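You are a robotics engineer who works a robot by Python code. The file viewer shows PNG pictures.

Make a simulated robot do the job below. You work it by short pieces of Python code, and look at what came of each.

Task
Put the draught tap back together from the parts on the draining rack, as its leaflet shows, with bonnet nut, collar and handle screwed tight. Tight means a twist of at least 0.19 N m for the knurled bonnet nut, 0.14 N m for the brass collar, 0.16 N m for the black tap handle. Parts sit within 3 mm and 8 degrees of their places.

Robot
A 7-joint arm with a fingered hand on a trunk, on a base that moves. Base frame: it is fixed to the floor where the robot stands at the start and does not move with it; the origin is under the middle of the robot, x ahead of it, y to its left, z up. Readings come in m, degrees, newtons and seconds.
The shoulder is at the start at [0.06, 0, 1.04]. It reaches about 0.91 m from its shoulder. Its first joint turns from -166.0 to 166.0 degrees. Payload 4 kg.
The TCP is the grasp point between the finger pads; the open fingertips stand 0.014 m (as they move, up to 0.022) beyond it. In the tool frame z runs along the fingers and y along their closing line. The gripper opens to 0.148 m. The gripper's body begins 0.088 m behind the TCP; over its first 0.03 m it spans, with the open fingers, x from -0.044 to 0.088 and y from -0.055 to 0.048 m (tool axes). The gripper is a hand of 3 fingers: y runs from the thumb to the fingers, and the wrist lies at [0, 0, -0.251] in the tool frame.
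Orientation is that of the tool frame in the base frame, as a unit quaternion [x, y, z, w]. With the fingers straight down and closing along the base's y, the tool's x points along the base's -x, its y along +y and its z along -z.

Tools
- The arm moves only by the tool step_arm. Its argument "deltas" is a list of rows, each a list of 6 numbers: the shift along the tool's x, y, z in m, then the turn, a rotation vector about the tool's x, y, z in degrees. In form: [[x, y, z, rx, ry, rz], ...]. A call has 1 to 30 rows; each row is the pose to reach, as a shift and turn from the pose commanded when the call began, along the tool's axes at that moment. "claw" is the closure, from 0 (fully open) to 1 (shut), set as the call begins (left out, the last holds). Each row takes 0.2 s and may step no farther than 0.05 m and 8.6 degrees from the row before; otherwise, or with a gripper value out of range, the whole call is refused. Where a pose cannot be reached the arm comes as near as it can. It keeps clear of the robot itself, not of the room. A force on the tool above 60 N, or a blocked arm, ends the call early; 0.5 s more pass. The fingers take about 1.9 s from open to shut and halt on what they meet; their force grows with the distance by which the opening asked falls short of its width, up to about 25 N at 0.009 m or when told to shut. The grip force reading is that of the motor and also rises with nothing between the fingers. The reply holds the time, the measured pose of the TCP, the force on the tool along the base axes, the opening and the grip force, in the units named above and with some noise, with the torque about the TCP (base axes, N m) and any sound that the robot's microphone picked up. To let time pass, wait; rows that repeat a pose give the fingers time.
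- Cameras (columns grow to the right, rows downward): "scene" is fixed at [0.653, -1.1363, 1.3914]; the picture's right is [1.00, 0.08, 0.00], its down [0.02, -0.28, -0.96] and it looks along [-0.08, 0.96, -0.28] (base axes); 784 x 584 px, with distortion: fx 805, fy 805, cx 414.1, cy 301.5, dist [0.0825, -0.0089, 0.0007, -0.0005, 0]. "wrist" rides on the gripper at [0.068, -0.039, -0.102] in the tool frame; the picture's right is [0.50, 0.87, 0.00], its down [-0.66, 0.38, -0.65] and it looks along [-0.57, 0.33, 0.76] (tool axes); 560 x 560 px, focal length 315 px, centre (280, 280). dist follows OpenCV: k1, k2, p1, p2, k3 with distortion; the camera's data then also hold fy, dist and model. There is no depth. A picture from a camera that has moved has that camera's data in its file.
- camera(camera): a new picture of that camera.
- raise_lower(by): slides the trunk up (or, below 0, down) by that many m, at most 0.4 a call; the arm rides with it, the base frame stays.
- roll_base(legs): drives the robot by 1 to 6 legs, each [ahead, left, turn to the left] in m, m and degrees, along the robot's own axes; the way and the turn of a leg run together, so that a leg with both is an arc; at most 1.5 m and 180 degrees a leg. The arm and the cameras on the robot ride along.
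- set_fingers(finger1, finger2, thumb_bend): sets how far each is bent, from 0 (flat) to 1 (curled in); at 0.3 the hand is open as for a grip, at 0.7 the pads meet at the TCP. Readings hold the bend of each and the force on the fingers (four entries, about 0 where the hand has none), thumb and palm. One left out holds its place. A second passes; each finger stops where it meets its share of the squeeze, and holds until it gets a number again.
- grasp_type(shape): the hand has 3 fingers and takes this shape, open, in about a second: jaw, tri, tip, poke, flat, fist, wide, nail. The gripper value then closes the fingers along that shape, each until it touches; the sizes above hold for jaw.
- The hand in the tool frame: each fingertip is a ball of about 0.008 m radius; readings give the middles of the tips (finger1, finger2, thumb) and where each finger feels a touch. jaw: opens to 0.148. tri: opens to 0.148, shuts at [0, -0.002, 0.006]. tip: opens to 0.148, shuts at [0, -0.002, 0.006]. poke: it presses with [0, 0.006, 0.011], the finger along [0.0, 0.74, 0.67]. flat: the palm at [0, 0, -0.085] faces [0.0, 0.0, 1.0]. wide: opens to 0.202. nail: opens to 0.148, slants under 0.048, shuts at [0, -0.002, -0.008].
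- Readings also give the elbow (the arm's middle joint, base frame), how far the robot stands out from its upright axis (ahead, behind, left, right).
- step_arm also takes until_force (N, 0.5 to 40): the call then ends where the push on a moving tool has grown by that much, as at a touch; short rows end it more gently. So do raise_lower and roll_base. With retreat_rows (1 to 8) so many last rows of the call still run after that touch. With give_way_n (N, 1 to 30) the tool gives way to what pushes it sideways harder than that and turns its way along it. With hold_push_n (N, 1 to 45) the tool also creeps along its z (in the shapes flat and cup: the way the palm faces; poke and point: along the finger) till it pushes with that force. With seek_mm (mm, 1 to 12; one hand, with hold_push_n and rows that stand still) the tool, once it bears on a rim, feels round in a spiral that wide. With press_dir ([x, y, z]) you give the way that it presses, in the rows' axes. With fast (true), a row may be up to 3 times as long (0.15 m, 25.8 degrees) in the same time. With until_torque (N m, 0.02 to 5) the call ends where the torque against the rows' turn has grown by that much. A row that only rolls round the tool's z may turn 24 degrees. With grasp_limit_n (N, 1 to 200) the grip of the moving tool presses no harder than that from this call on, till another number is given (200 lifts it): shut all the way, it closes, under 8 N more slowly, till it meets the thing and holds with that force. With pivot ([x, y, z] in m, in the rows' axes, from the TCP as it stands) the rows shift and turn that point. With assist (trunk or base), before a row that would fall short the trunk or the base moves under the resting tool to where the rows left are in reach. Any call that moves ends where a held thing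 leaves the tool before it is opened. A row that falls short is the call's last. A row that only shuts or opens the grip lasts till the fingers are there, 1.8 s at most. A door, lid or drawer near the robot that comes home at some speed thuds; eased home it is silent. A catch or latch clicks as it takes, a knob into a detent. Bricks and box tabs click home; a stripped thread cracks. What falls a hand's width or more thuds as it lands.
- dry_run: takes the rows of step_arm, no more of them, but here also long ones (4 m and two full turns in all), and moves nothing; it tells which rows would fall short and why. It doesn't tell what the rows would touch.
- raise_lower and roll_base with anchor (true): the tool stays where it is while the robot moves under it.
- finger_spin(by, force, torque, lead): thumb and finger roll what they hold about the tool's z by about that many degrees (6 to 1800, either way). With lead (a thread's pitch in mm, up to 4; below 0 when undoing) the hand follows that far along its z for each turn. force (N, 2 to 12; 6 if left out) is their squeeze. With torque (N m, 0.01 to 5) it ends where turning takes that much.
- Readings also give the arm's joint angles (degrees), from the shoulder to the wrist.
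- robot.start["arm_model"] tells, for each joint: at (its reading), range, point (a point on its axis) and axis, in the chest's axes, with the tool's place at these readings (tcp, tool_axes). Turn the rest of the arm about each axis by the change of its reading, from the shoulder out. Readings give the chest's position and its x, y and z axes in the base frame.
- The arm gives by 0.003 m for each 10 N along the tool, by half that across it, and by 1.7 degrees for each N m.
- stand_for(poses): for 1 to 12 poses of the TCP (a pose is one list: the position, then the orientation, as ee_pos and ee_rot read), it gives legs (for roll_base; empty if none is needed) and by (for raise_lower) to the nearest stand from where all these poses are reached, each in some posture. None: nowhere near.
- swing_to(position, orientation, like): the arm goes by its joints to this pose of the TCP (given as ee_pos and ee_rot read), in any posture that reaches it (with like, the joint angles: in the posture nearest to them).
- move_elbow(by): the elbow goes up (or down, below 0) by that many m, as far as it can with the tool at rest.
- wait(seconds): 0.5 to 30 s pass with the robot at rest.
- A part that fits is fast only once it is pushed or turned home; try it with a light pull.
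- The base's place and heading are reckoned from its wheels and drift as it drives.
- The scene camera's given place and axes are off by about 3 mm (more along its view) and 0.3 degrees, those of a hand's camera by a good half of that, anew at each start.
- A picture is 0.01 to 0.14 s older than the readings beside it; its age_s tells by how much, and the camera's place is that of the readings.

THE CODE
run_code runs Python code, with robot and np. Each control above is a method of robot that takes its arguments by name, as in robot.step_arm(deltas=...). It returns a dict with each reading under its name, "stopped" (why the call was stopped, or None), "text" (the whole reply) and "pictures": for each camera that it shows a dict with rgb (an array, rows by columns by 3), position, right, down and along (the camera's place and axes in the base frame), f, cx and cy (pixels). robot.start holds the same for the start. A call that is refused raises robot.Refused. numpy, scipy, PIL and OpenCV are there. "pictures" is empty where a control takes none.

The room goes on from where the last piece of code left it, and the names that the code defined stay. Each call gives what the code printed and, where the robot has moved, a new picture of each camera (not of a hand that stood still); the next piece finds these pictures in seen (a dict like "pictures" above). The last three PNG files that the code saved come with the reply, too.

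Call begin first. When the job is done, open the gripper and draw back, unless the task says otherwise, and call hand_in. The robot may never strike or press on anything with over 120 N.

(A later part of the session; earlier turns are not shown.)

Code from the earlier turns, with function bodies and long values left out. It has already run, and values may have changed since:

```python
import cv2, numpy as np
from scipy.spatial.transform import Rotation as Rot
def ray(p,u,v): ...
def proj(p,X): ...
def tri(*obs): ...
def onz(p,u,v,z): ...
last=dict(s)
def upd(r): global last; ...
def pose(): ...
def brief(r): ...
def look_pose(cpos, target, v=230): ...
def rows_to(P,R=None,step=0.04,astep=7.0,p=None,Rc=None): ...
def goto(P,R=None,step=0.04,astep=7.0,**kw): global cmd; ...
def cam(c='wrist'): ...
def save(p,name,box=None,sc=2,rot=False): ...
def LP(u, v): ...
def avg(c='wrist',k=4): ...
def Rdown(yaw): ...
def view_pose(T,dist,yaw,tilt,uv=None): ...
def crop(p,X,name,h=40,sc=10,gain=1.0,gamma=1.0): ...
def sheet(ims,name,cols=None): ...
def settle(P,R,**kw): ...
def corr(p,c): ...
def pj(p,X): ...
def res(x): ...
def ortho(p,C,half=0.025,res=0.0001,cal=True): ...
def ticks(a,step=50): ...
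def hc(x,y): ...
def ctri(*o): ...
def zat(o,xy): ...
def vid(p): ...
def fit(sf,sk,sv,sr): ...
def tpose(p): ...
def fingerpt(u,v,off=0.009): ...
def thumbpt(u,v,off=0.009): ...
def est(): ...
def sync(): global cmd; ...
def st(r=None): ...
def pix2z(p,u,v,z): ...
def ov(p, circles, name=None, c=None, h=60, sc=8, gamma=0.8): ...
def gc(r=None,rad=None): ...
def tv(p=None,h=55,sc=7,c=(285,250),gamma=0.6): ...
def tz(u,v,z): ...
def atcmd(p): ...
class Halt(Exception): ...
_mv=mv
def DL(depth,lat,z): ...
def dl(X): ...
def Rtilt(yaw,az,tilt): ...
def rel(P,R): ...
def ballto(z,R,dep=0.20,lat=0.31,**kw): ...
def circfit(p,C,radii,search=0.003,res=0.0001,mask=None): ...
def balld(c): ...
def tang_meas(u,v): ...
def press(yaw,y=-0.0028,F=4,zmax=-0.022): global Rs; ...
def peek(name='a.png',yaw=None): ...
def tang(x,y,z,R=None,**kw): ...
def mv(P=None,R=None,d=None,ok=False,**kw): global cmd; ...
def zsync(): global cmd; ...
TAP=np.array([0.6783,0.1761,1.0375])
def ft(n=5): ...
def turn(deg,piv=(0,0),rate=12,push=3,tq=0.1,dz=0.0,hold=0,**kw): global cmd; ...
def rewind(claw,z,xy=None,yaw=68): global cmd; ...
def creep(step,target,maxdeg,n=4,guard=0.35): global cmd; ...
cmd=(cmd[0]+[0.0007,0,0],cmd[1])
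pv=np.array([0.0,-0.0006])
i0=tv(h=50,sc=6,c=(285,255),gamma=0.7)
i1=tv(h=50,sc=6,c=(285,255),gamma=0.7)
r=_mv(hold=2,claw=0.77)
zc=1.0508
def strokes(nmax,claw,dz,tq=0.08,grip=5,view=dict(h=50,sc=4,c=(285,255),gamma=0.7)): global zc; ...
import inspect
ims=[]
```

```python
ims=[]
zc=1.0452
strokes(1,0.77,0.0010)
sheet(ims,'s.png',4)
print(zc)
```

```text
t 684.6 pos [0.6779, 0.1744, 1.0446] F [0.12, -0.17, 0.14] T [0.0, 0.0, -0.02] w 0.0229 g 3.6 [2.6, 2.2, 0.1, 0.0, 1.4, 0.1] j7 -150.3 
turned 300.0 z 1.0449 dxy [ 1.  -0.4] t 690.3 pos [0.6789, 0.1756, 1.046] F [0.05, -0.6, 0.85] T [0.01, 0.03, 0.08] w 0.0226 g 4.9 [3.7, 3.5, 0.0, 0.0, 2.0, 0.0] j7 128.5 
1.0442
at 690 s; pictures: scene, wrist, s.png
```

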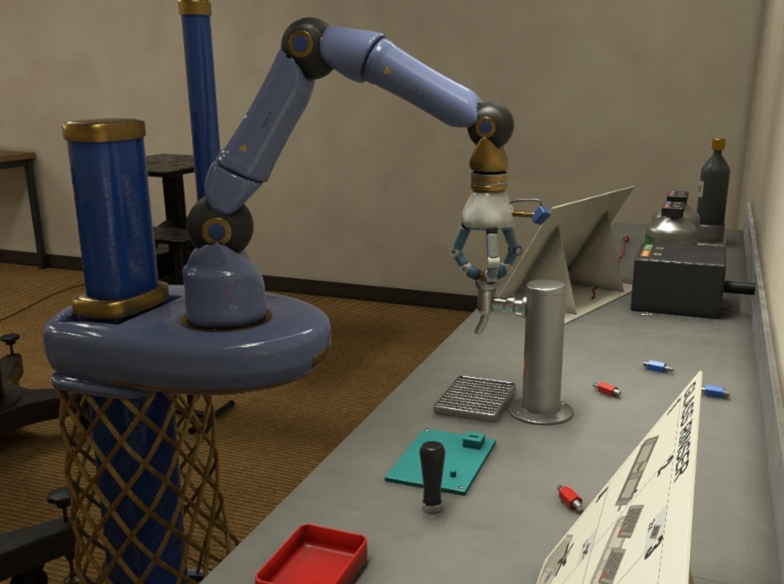

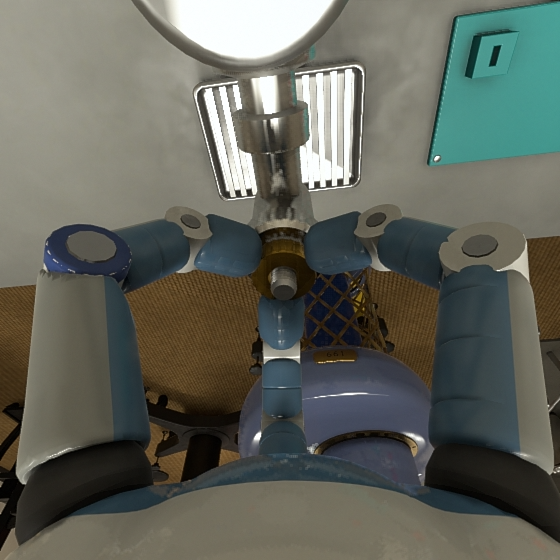

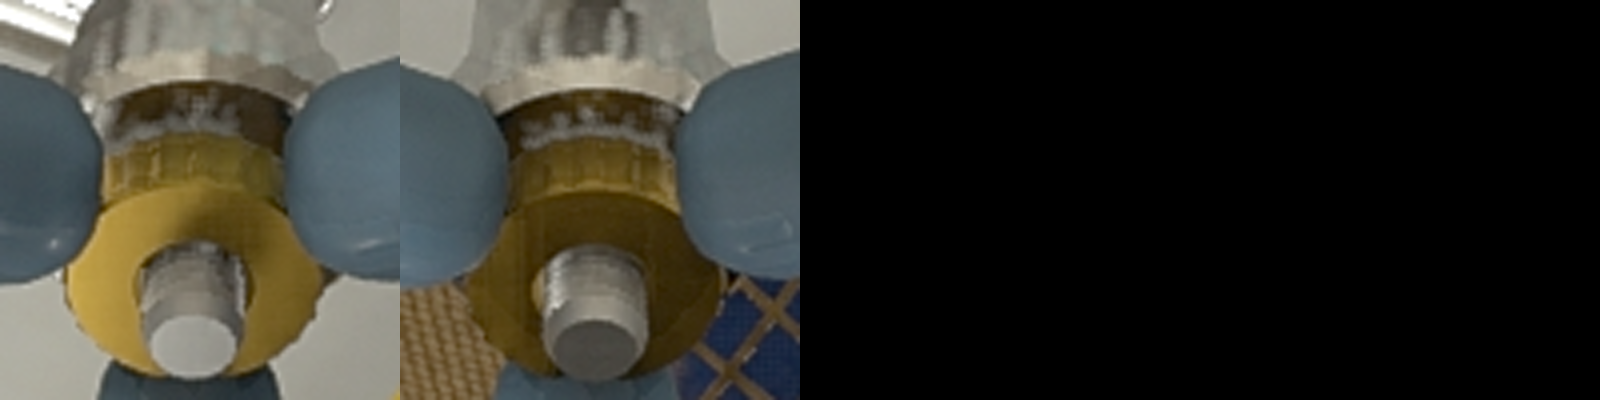

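```python
print(ft(6))
r=_mv(hold=2,claw=0.77)
print(ft(6))
print(last['text'])
ims=[tv(h=60,sc=6,c=(285,255),gamma=0.7)]
sheet(ims,'s.png',1)
```

```text
(array([-0.2467, -0.335 ,  0.25  ]), array([-0.01  ,  0.0067,  0.045 ]))
(array([-0.0967,  0.06  ,  0.19  ]), array([ 0.005 ,  0.0033, -0.0117]))
time_s: 698.0
ee_pos: [0.679, 0.1757, 1.0459]
ee_rot: [0.899, -0.438, 0.003, 0.001]
contact_force: [0.6, -0.2, 0.1]
mean force: [-0.21, 0.43, 0.36]
ft_torque: [0.02, -0.01, 0.02]
gripper_width: 0.0341
finger_force: 0.1
shape: nail
bend: [0.65, 0.65, 0.54]
finger forces: [0.0, 0.0, 0.1, 0.0, 0.1, 0.1]
fingertips: [[0.0222, 0.0127, -0.0079], [-0.0221, 0.0121, -0.0081], [-0.0008, -0.025, -0.0085]]
joint angles: [-26.4, 24.0, -21.7, 95.2, 9.6, 62.3, 128.5]
elbow: [0.3815, 0.24, 1.4121]
trunk travel left (down, up): [-0.554, 0.036]
robot x, y, heading: [0.1541, 0.2372, -15.6]
stands out: [0.629, 0.323, 0.325, 0.316]
chest position: [0.1566, 0.2389, 1.1179]
chest axes: [[0.9639, -0.2664, -0.0001], [0.2664, 0.9639, -0.0001], [0.0001, 0.0001, 1.0]]
at 698 s; pictures: scene, wrist, s.png
```

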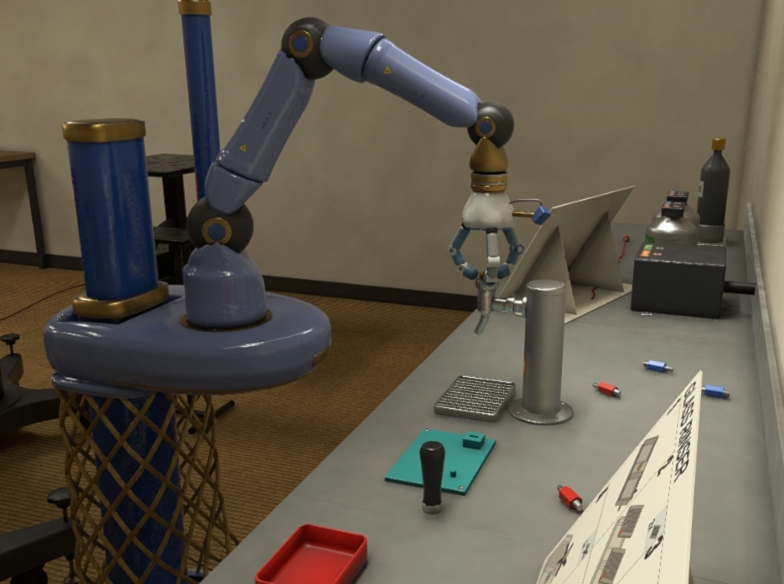

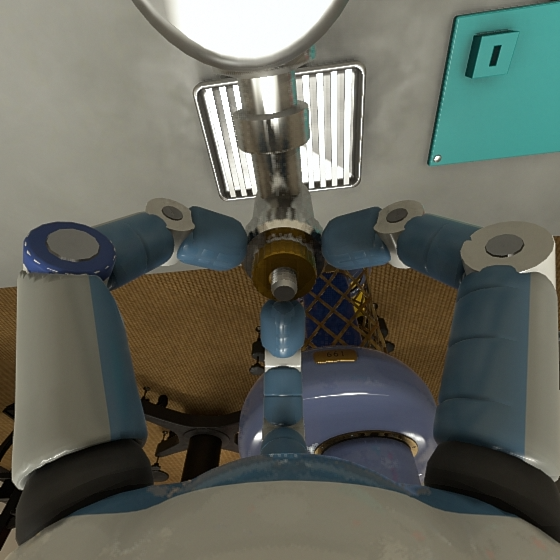

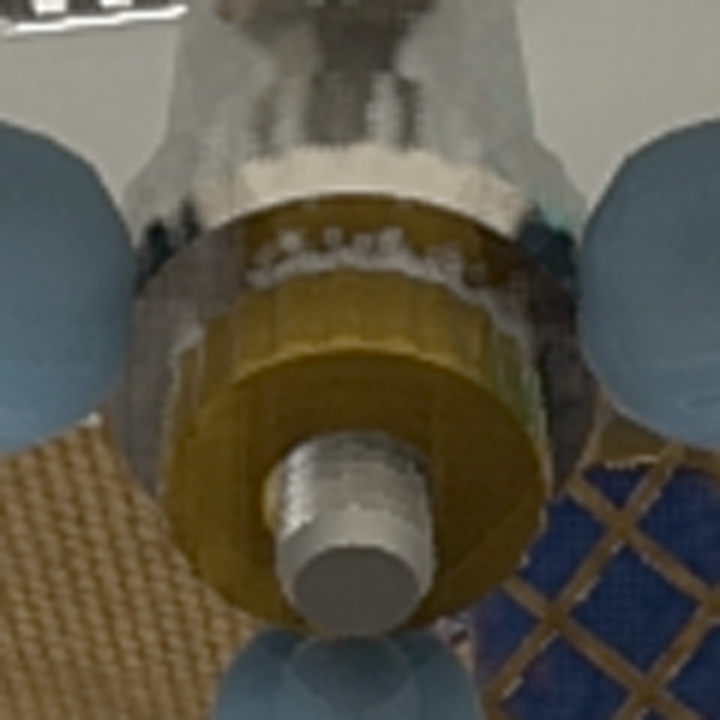

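```python
ims=[]
zc=1.0450
strokes(1,0.77,0.0008,tq=0.09)
print(ft(4))
sheet(ims,'s.png',4)
print(zc)
```

```text
t 704.0 pos [0.6791, 0.1762, 1.0454] F [-0.1, -0.24, -0.09] T [0.0, 0.0, 0.02] w 0.0217 g 5.4 [4.1, 4.2, 0.0, 0.0, 3.4, 0.0] j7 -150.1 
STOP stopped in row 8: the torque grew by the amount asked; the commanded pose is now the measured one
turned 84.4 z 1.0453 dxy [0.9 0.3] t 706.4 pos [0.679, 0.1764, 1.0454] F [0.6, 0.3, 1.3] T [0.02, -0.01, 0.05] w 0.0216 g 5.0 [3.4, 5.1, 0.1, 0.0, 4.3, 0.0] j7 -72.7 
(array([0.175 , 0.3525, 0.6525]), array([-0.0075, -0.0025,  0.01  ]))
1.0442
at 708 s; pictures: scene, wrist, s.png
```

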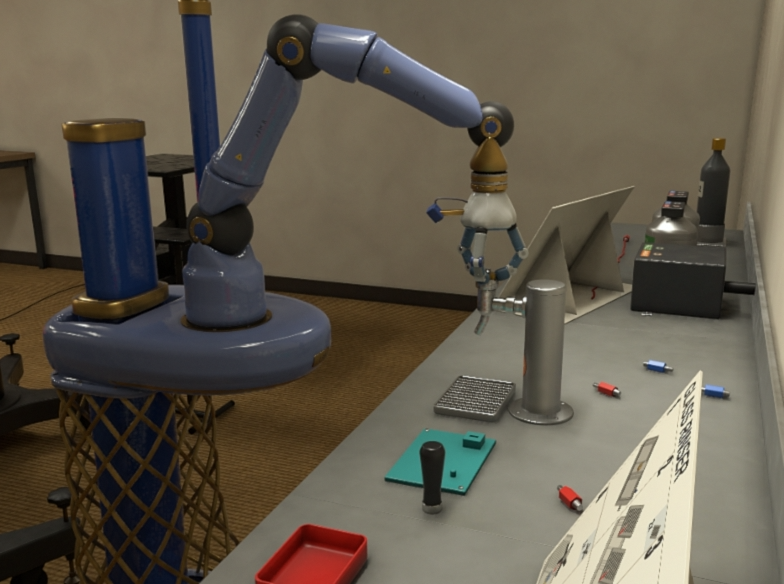

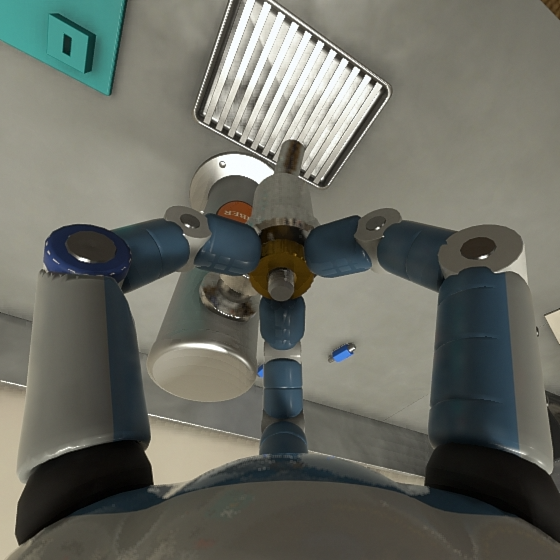

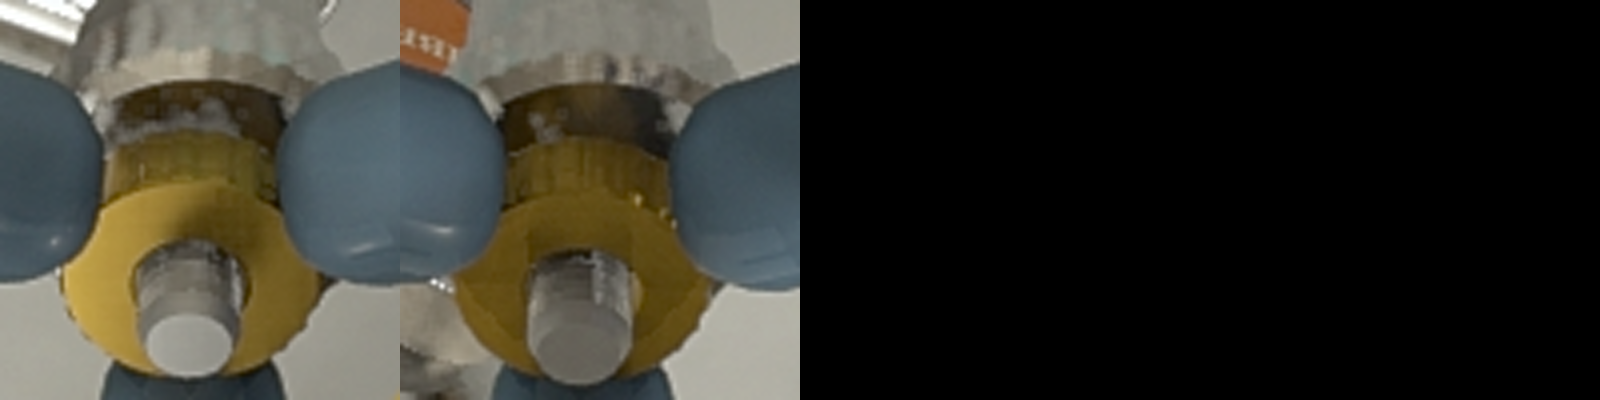

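```python
r=rewind(0.77,1.0452,yaw=-20)
F0,T0_=ft(8);print(F0,T0_)
r=mv(hold=4,claw=1.0,grasp_limit_n=5);st()
r=mv(hold=3,claw=1.0,grasp_limit_n=12);st()
print(ft(4))
ims=[tv(h=50,sc=6,c=(285,255),gamma=0.7)]
creep(1.5,0.11,15)
ims.append(tv(h=50,sc=6,c=(285,255),gamma=0.7))
sheet(ims,'s.png',2)
```

```text
[0.0738 0.0488 0.0975] [-0.0038 -0.0112  0.0037]
t 716.7 pos [0.6796, 0.176, 1.0446] F [-0.05, -0.03, -0.02] T [-0.02, 0.02, 0.01] w 0.0232 g 5.1 [3.4, 3.3, 0.0, 0.1, 2.8, 0.0] j7 -69.3 
t 717.6 pos [0.6797, 0.176, 1.0446] F [-0.18, 0.01, 0.07] T [0.0, 0.01, 0.0] w 0.0224 g 12.0 [8.7, 8.5, 0.0, 0.1, 8.5, 0.1] j7 -69.3 
(array([-0.02  ,  0.1575, -0.0325]), array([ 0.    , -0.015 ,  0.0075]))
1.5 Tz 0.009 [-0.   0.5 -0.1] [9.3, 7.9, 0.0, 0.0, 9.0, 0.1] []
3.0 Tz 0.009 [ 0.5  0.7 -0.2] [9.7, 7.8, 0.0, 0.1, 9.6, 0.1] []
4.5 Tz 0.056 [ 0.4  0.8 -0.1] [9.3, 7.5, 0.0, 0.1, 9.6, 0.0] []
6.0 Tz 0.039 [0.6 0.9 0.2] [9.3, 7.6, 0.1, 0.0, 9.8, 0.0] []
7.5 Tz 0.059 [ 0.6  1.3 -0. ] [9.9, 7.1, 0.0, 0.1, 11.0, 0.0] []
9.0 Tz 0.101 [1.3 1.3 0. ] [8.9, 7.5, 0.0, 0.0, 10.9, 0.0] []
10.5 Tz 0.119 [ 0.7  1.2 -0.1] [9.4, 6.5, 0.0, 0.0, 11.0, 0.1] []
at 739 s; pictures: scene, wrist, s.png
```

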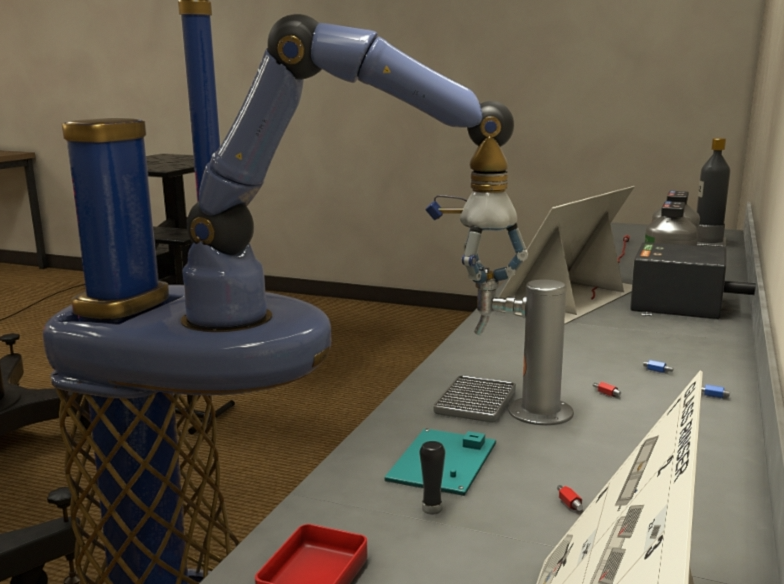

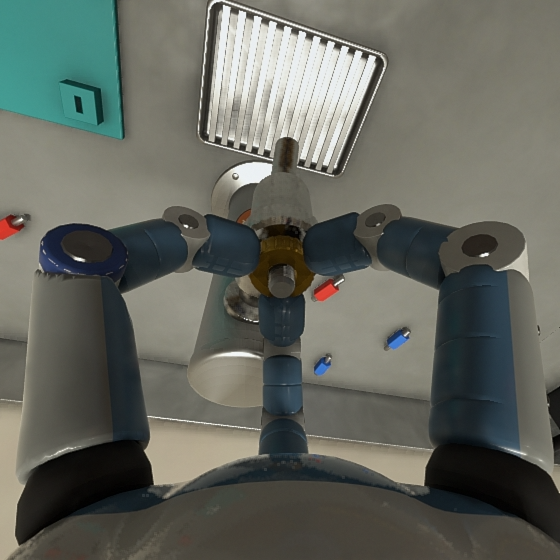

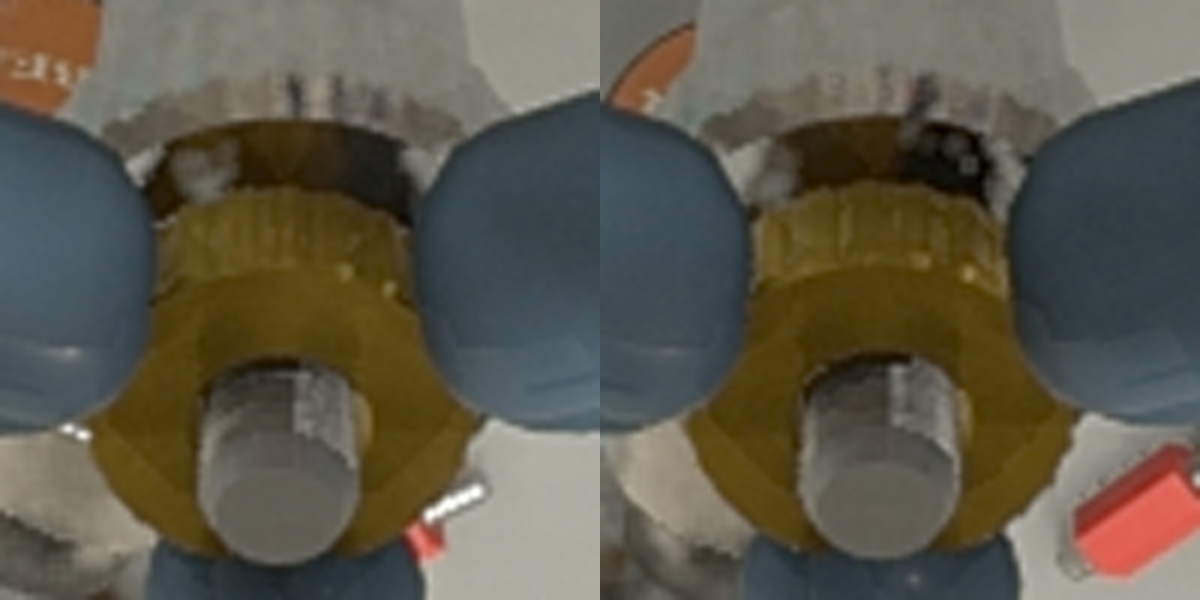

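```python
r=mv(hold=3,claw=1.0,grasp_limit_n=16);st()
creep(1.2,0.19,12,n=6)
print(ft(8)[1]-T0_)
ims.append(tv(h=50,sc=6,c=(285,255),gamma=0.7))
sheet(ims,'s.png',3)
```

```text
t 740.0 pos [0.6792, 0.1766, 1.0448] F [0.46, 0.89, -0.09] T [-0.01, 0.01, 0.12] w 0.0222 g 15.7 [11.6, 9.5, 0.0, 0.1, 13.5, 0.0] j7 -59.5 
1.2 Tz 0.141 [0.3 1.1 0.1] [12.5, 9.5, 0.0, 0.1, 14.1, 0.0] []
2.4 Tz 0.105 [ 0.1  0.4 -0.1] [13.0, 9.6, 0.0, 0.0, 15.5, 0.1] []
3.5999999999999996 Tz 0.090 [0.5 0.1 0. ] [13.8, 10.1, 0.1, 0.1, 15.0, 0.0] []
4.8 Tz 0.073 [0.4 0.4 0. ] [15.3, 9.7, 0.0, 0.0, 14.6, 0.0] []
6.0 Tz 0.055 [ 0.4  0.2 -0. ] [15.5, 9.5, 0.0, 0.0, 15.8, 0.1] []
7.2 Tz 0.090 [0.4 0.5 0. ] [15.0, 10.3, 0.1, 0.0, 15.4, 0.0] []
8.4 Tz 0.110 [0.2 1.2 0.3] [12.7, 10.7, 0.0, 0.1, 14.8, 0.1] []
9.6 Tz 0.108 [0.5 1.5 0. ] [11.6, 11.7, 0.0, 0.0, 14.4, 0.0] []
10.799999999999999 Tz 0.108 [0.6 1.5 0.1] [11.4, 13.2, 0.0, 0.1, 13.0, 0.1] []
11.999999999999998 Tz 0.126 [0.9 1.5 0.2] [11.0, 13.6, 0.1, 0.1, 12.9, 0.0] []
13.199999999999998 Tz 0.170 [ 0.6  2.3 -0.1] [11.4, 13.8, 0.0, 0.1, 14.2, 0.0] []
[-0.0038  0.015   0.16  ]
at 786 s; pictures: scene, wrist, s.png
```

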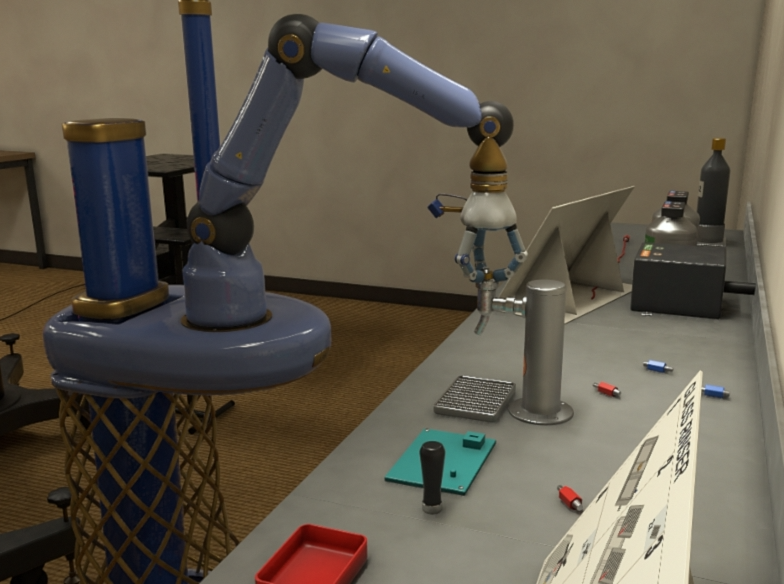

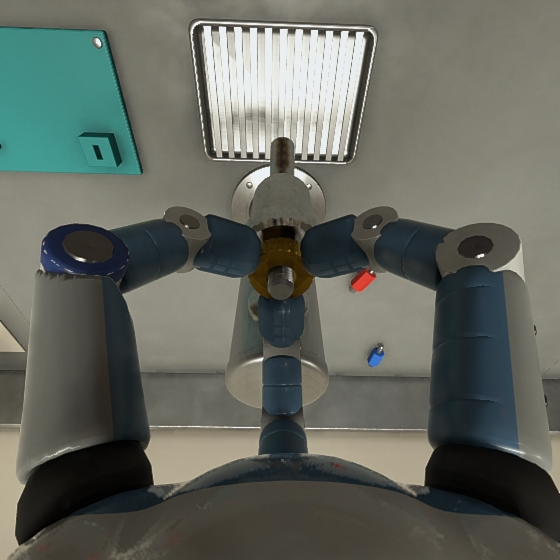

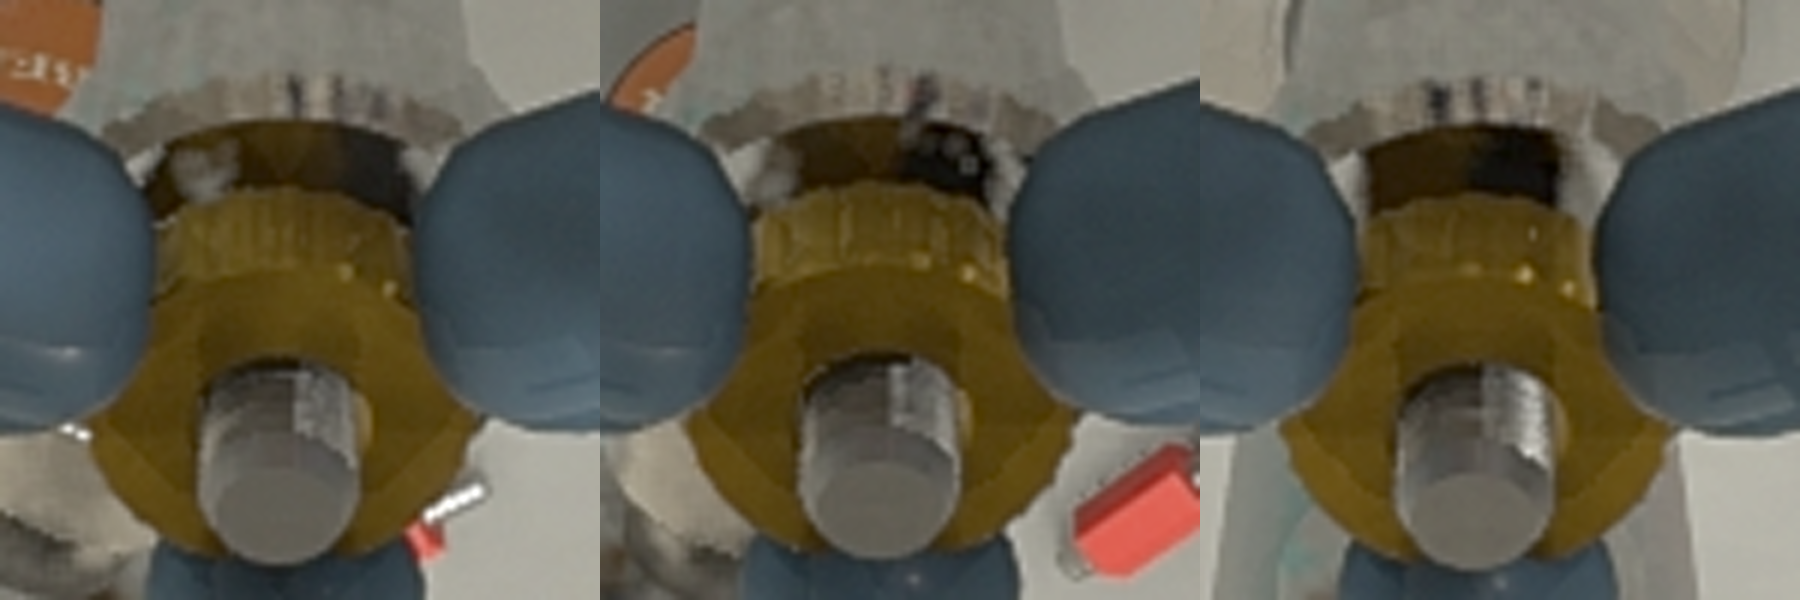

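```python
r=mv(hold=3,claw=1.0,grasp_limit_n=22);st()
print(ft(6)[1]-T0_)
creep(1.0,0.195,6,n=6)
print(ft(8)[1]-T0_)
ims.append(tv(h=50,sc=6,c=(285,255),gamma=0.7))
sheet(ims[-2:],'s.png',3)
```

```text
t 787.1 pos [0.6779, 0.1757, 1.0454] F [0.72, 2.16, -0.31] T [-0.02, -0.02, 0.14] w 0.0214 g 21.7 [14.5, 18.1, 0.1, 0.0, 17.3, 0.0] j7 -47.5 
[-0.0179  0.0046  0.1713]
1.0 Tz 0.186 [1.2 2.5 0. ] [14.9, 18.6, 0.0, 0.1, 18.1, 0.2] []
2.0 Tz 0.175 [0.4 1.7 0. ] [14.5, 19.2, 0.1, 0.0, 18.6, 0.1] []
3.0 Tz 0.198 [0.6 2.  0.1] [14.3, 19.9, 0.1, 0.1, 19.0, 0.0] []
[0.0138 0.025  0.17  ]
at 805 s; pictures: scene, wrist, s.png
```

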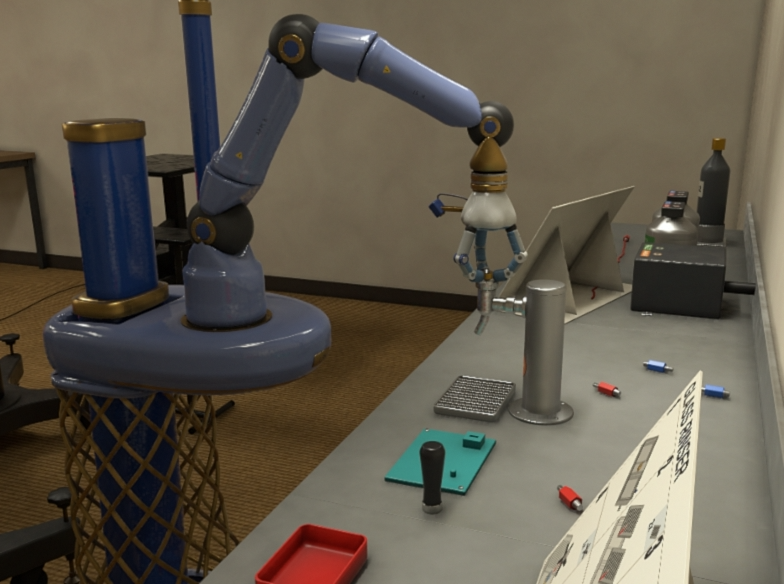

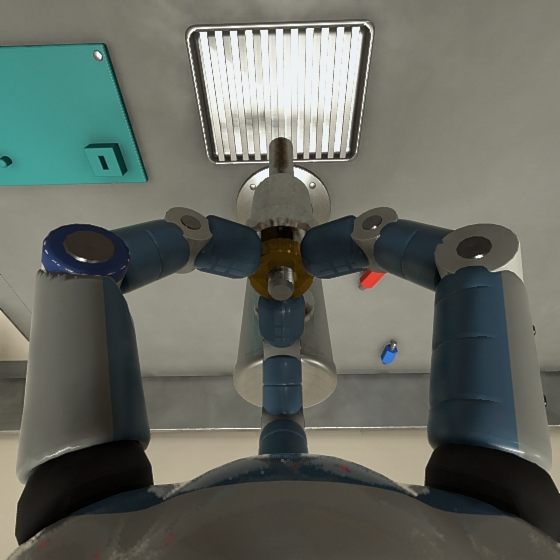

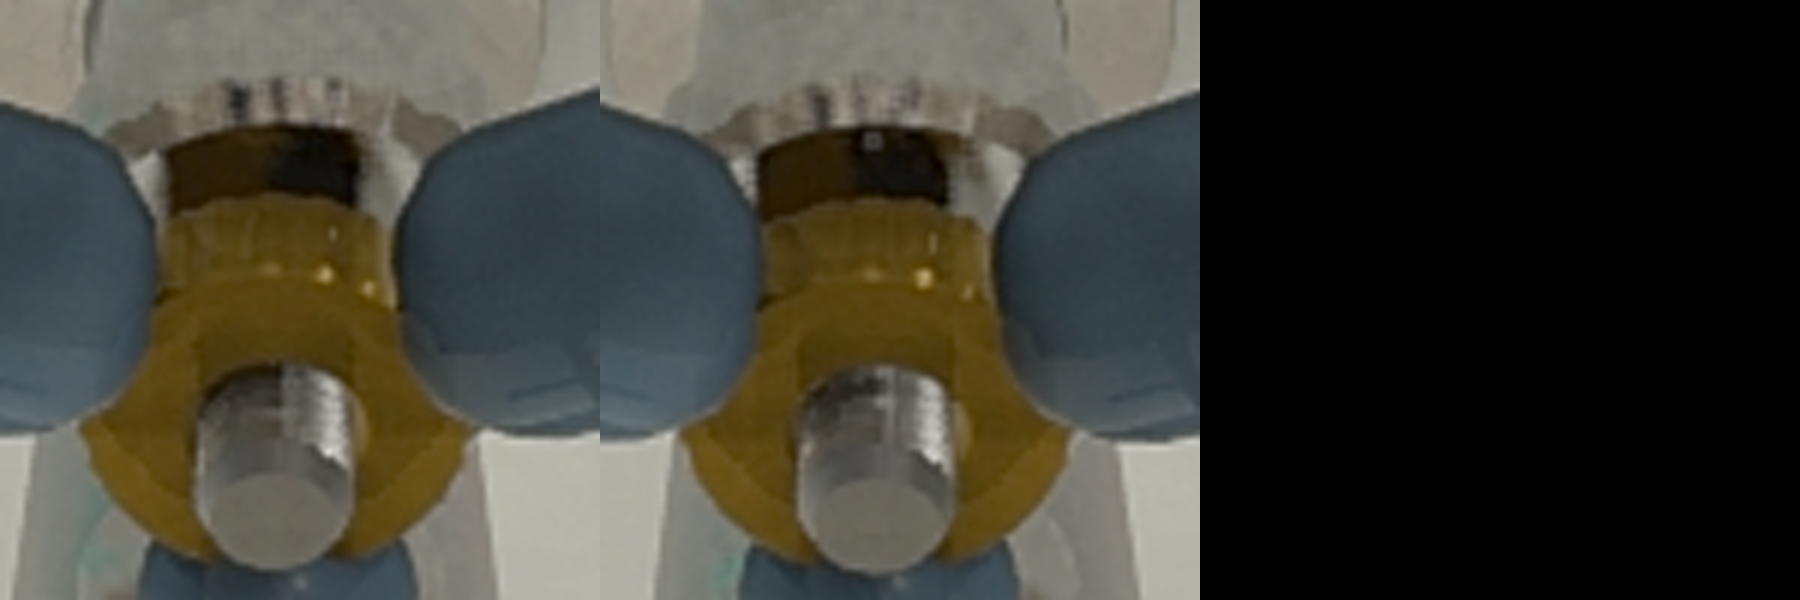

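```python
ims=[tv(h=50,sc=6,c=(285,255),gamma=0.7)]
creep(1.0,0.215,6,n=8)
print(ft(8)[1]-T0_)
ims.append(tv(h=50,sc=6,c=(285,255),gamma=0.7))
sheet(ims[-2:],'s.png',2)
```

```text
1.0 Tz 0.171 [ 1.1  2.1 -0. ] [14.1, 19.8, 0.1, 0.1, 19.6, 0.0] []
2.0 Tz 0.179 [ 1.1  2.  -0. ] [15.0, 20.4, 0.1, 0.0, 19.0, 0.1] []
3.0 Tz 0.162 [0.4 1.7 0.1] [15.0, 19.3, 0.0, 0.0, 19.1, 0.0] []
4.0 Tz 0.126 [1.  1.2 0.1] [15.6, 19.8, 0.1, 0.0, 19.3, 0.1] []
5.0 Tz 0.124 [0.8 0.6 0.2] [16.2, 19.6, 0.0, 0.0, 18.0, 0.0] []
6.0 Tz 0.036 [-0.  -0.9  0.1] [16.0, 19.8, 0.0, 0.0, 18.6, 0.0] []
[-0.0125  0.0125 -0.005 ]
at 838 s; pictures: scene, wrist, s.png
```

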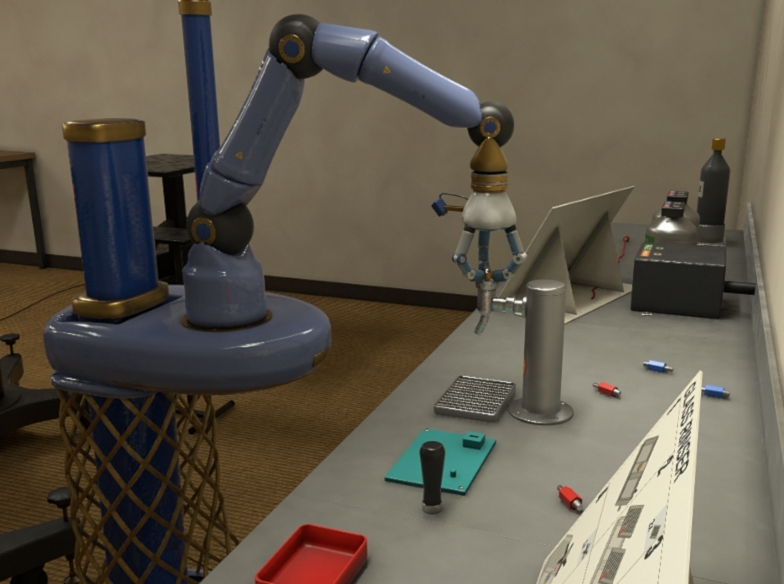

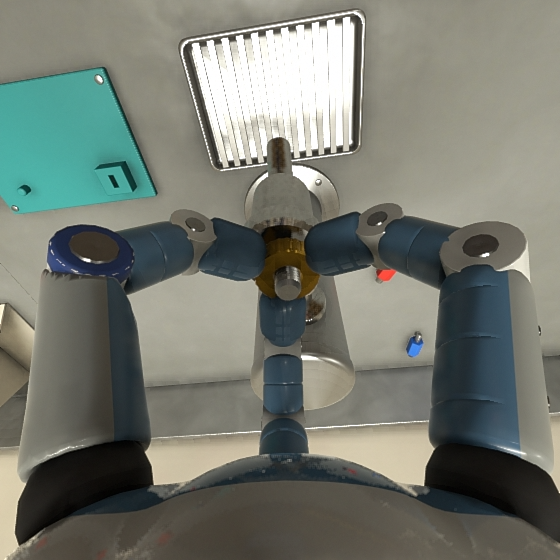

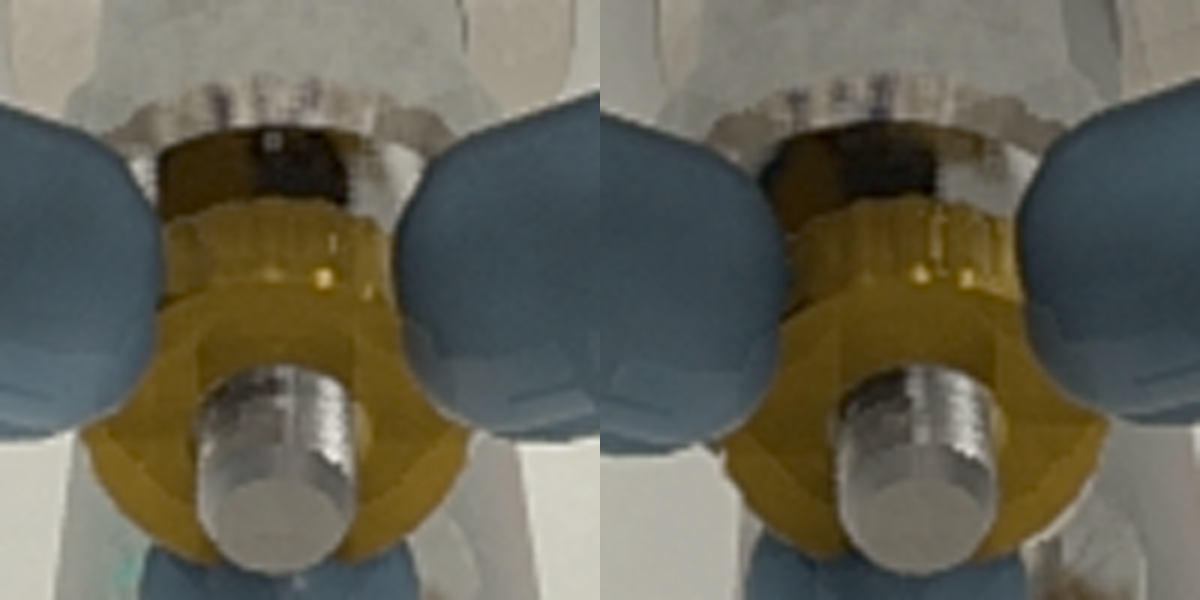

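```python
print(last['text'])
r=_mv(hold=3,claw=0.77);print(r['text'])
ims.append(tv(h=50,sc=6,c=(285,255),gamma=0.7))
sheet(ims[-3:],'s.png',3)
```

```text
time_s: 838.1
ee_pos: [0.6801, 0.1755, 1.046]
ee_rot: [0.444, 0.896, 0.004, 0.001]
contact_force: [0.5, -0.1, -0.4]
mean force: [0.51, -0.76, 0.09]
ft_torque: [-0.01, 0.0, -0.02]
gripper_width: 0.0211
finger_force: 22.6
shape: nail
bend: [0.71, 0.71, 0.58]
finger forces: [23.8, 20.7, 0.0, 0.0, 10.7, 0.0]
fingertips: [[0.017, 0.0074, -0.0086], [-0.0137, 0.0077, -0.009], [0.0003, -0.0165, -0.0098]]
touch: [[0.0121, 0.007, -0.0089], [-0.0101, 0.0057, -0.0098], [-0.0007, -0.0119, -0.0103]]
joint angles: [-0.5, 23.1, 11.9, 95.1, -5.0, 62.0, -38.9]
elbow: [0.3747, 0.1851, 1.4159]
trunk travel left (down, up): [-0.553, 0.037]
robot x, y, heading: [0.1541, 0.2372, -15.6]
stands out: [0.591, 0.323, 0.324, 0.316]
chest position: [0.1567, 0.2387, 1.1179]
chest axes: [[0.9638, -0.2664, -0.0002], [0.2664, 0.9638, 0.0], [0.0002, 0.0, 1.0]]
time_s: 839.8
ee_pos: [0.6779, 0.1762, 1.0458]
ee_rot: [0.444, 0.896, 0.004, 0.001]
contact_force: [0.1, 0.6, -0.2]
mean force: [0.05, -0.46, -0.35]
ft_torque: [0.0, 0.03, -0.01]
gripper_width: 0.0335
finger_force: 0.1
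shape: nail
bend: [0.65, 0.65, 0.54]
finger forces: [0.1, 0.1, 0.0, 0.0, 0.0, 0.1]
fingertips: [[0.0216, 0.0119, -0.0081], [-0.0217, 0.0128, -0.0087], [0.0, -0.0256, -0.0082]]
joint angles: [-0.4, 23.1, 11.9, 95.0, -4.9, 62.2, -38.9]
elbow: [0.3747, 0.1851, 1.4159]
joints allow a turn about the tool's z of: [260.0, -180.0]
trunk travel left (down, up): [-0.553, 0.037]
robot x, y, heading: [0.1541, 0.2372, -15.6]
stands out: [0.598, 0.323, 0.325, 0.316]
chest position: [0.1566, 0.2388, 1.1179]
chest axes: [[0.9639, -0.2664, -0.0001], [0.2664, 0.9639, -0.0001], [0.0001, 0.0001, 1.0]]
at 840 s; pictures: scene, wrist, s.png
```

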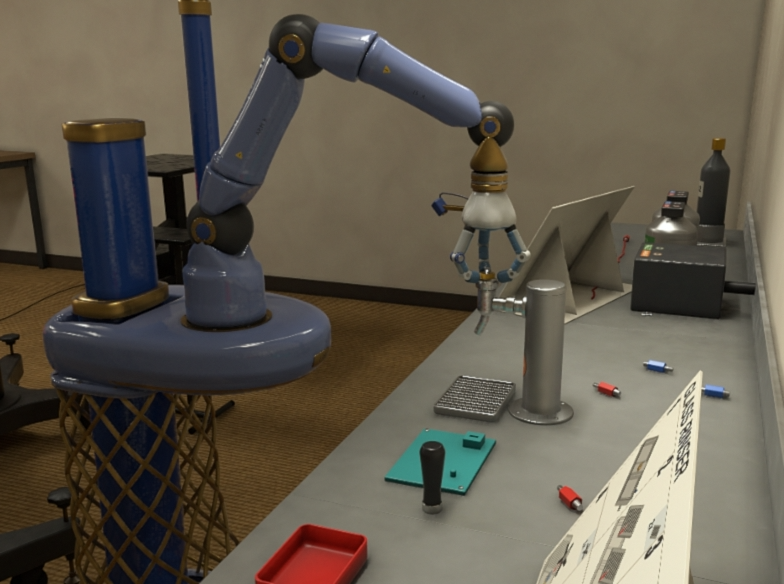

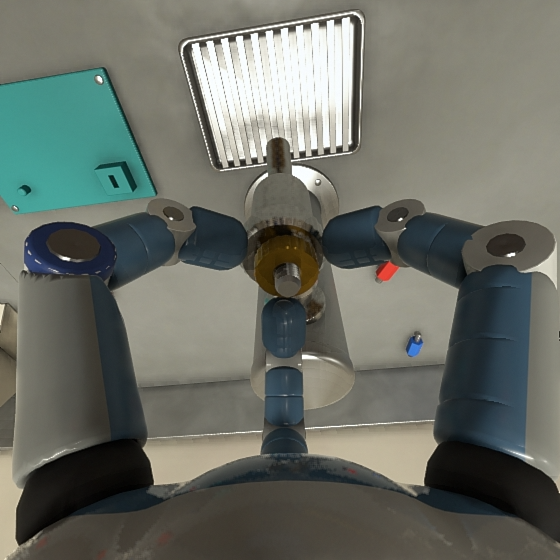

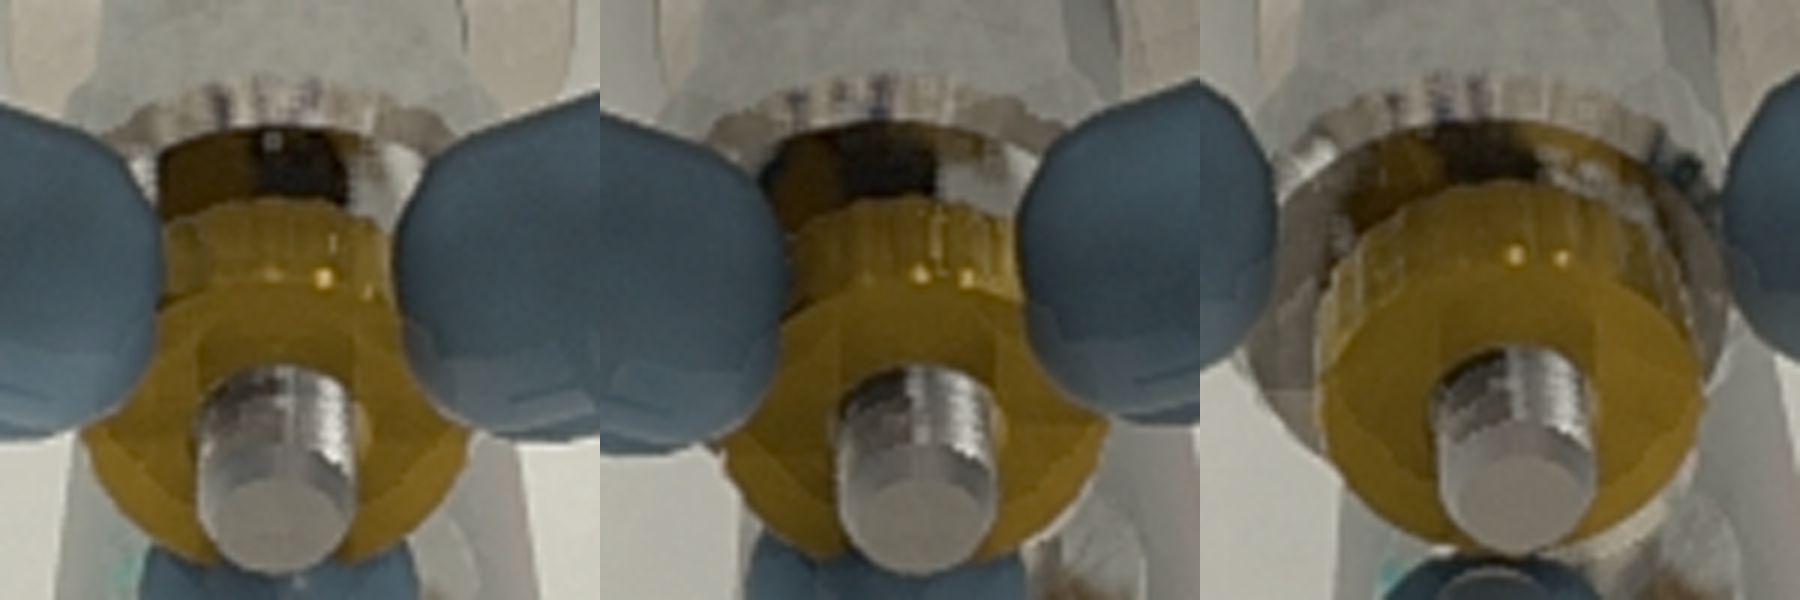

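```python
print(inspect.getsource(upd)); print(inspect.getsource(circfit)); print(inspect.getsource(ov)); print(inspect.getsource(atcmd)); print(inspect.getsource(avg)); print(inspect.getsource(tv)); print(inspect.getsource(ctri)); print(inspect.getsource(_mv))
r=mv(hold=2,claw=0.62)
r=mv(np.r_[TAP[:2],1.075],hold=2)
def goyaw(y):
    global cmd
    cur=np.degrees(np.arctan2(*cmd[1].apply([0,1,0])[1::-1]))-90
    while cur>70: cur-=360
    while cur<-275: cur+=360
    deg=cur-y
    n=max(1,int(np.ceil(abs(deg)/22)))
    r=upd(robot.step_arm(deltas=[[0,0,0,0,0,deg*(i+1)/n] for i in range(n)]))
    if r['stopped']: raise Halt(r['stopped'])
    cmd=(cmd[0],cmd[1]*Rot.from_euler('z',deg,degrees=True))
    return mv(cmd[0],Rdown(y),hold=2)
V={}
for y in [-45,45,-135,-225]:
    goyaw(y); V[y]=avg('wrist',3)
sheet([crop(V[y],TAP+[0,0,0.012],None,40,10,0.7) for y in V],'s.png',2)
```

```text
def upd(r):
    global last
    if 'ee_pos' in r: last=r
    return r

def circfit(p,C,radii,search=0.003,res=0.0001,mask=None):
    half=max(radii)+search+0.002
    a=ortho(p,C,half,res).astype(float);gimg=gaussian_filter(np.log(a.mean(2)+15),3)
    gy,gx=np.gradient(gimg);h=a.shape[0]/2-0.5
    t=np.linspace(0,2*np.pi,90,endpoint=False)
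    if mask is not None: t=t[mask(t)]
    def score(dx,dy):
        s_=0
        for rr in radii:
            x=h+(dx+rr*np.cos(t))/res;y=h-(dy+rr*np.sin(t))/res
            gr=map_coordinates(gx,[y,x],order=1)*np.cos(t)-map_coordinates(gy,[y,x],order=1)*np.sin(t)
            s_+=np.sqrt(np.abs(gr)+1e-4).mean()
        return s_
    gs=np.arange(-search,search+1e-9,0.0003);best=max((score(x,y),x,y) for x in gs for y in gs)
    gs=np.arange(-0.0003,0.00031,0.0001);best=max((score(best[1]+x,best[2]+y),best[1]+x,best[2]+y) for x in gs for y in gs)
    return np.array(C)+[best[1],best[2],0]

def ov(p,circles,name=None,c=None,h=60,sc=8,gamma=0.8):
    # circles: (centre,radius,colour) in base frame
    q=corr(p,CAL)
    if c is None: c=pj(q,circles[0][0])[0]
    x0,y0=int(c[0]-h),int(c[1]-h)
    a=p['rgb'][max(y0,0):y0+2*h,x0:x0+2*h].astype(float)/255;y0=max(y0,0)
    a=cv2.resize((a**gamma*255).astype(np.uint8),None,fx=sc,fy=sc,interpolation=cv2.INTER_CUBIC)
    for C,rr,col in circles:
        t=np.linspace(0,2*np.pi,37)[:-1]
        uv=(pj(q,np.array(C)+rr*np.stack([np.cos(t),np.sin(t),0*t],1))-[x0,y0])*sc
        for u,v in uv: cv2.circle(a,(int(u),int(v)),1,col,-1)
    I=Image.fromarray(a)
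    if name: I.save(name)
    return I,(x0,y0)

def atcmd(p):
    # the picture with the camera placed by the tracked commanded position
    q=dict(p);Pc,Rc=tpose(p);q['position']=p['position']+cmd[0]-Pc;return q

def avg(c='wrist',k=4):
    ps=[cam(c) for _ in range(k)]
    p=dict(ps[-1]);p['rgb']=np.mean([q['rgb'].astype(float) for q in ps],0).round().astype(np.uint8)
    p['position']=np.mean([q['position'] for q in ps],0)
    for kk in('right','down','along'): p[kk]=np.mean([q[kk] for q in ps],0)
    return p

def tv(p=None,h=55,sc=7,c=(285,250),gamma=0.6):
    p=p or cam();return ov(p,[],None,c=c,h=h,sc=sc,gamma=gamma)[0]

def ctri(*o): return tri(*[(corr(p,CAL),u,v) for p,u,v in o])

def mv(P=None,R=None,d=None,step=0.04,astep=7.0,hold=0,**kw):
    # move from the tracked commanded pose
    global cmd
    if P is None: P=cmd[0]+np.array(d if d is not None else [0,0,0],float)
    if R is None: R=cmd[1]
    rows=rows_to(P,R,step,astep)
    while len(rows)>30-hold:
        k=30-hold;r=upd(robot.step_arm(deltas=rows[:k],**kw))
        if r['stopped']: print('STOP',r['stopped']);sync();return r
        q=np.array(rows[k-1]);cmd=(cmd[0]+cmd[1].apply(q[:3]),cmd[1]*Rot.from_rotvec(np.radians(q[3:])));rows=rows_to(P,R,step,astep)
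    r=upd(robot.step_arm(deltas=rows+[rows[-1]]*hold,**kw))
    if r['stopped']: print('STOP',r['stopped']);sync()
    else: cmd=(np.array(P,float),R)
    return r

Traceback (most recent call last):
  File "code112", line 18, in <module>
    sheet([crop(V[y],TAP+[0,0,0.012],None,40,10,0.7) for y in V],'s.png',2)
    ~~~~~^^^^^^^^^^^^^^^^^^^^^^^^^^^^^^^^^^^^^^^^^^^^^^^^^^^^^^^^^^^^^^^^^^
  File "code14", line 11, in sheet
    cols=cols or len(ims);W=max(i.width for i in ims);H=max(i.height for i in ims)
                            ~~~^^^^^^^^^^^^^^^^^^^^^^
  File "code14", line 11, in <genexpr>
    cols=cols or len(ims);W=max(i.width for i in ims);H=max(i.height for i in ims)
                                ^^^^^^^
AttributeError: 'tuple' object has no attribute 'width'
at 850 s; pictures: scene, wrist
```

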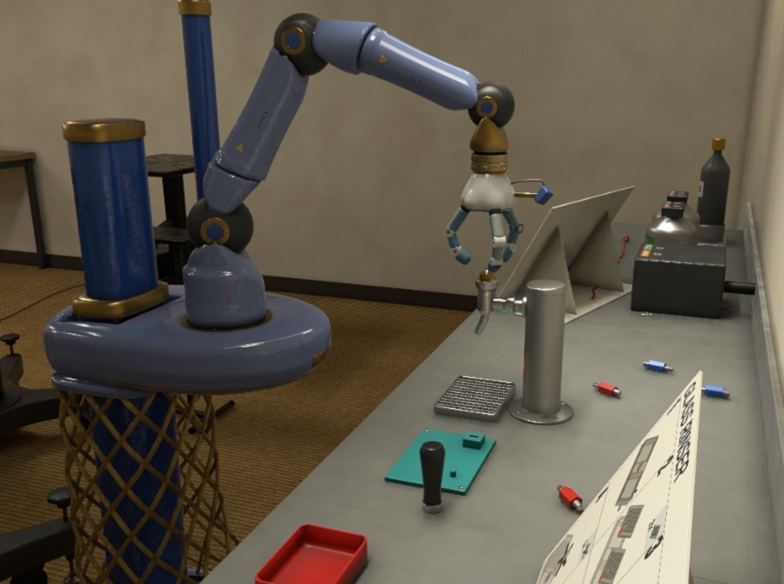

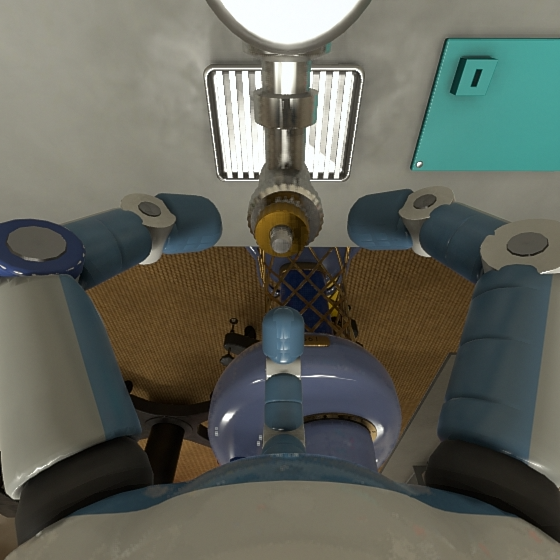

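```python
S=avg('scene',6)
sheet([tv(V[y],50,6,(285,215),0.7) for y in V]+[tv(S,25,12,(486,283),0.7)],'s.png',3)
```

```text
at 850 s; pictures: s.png
```

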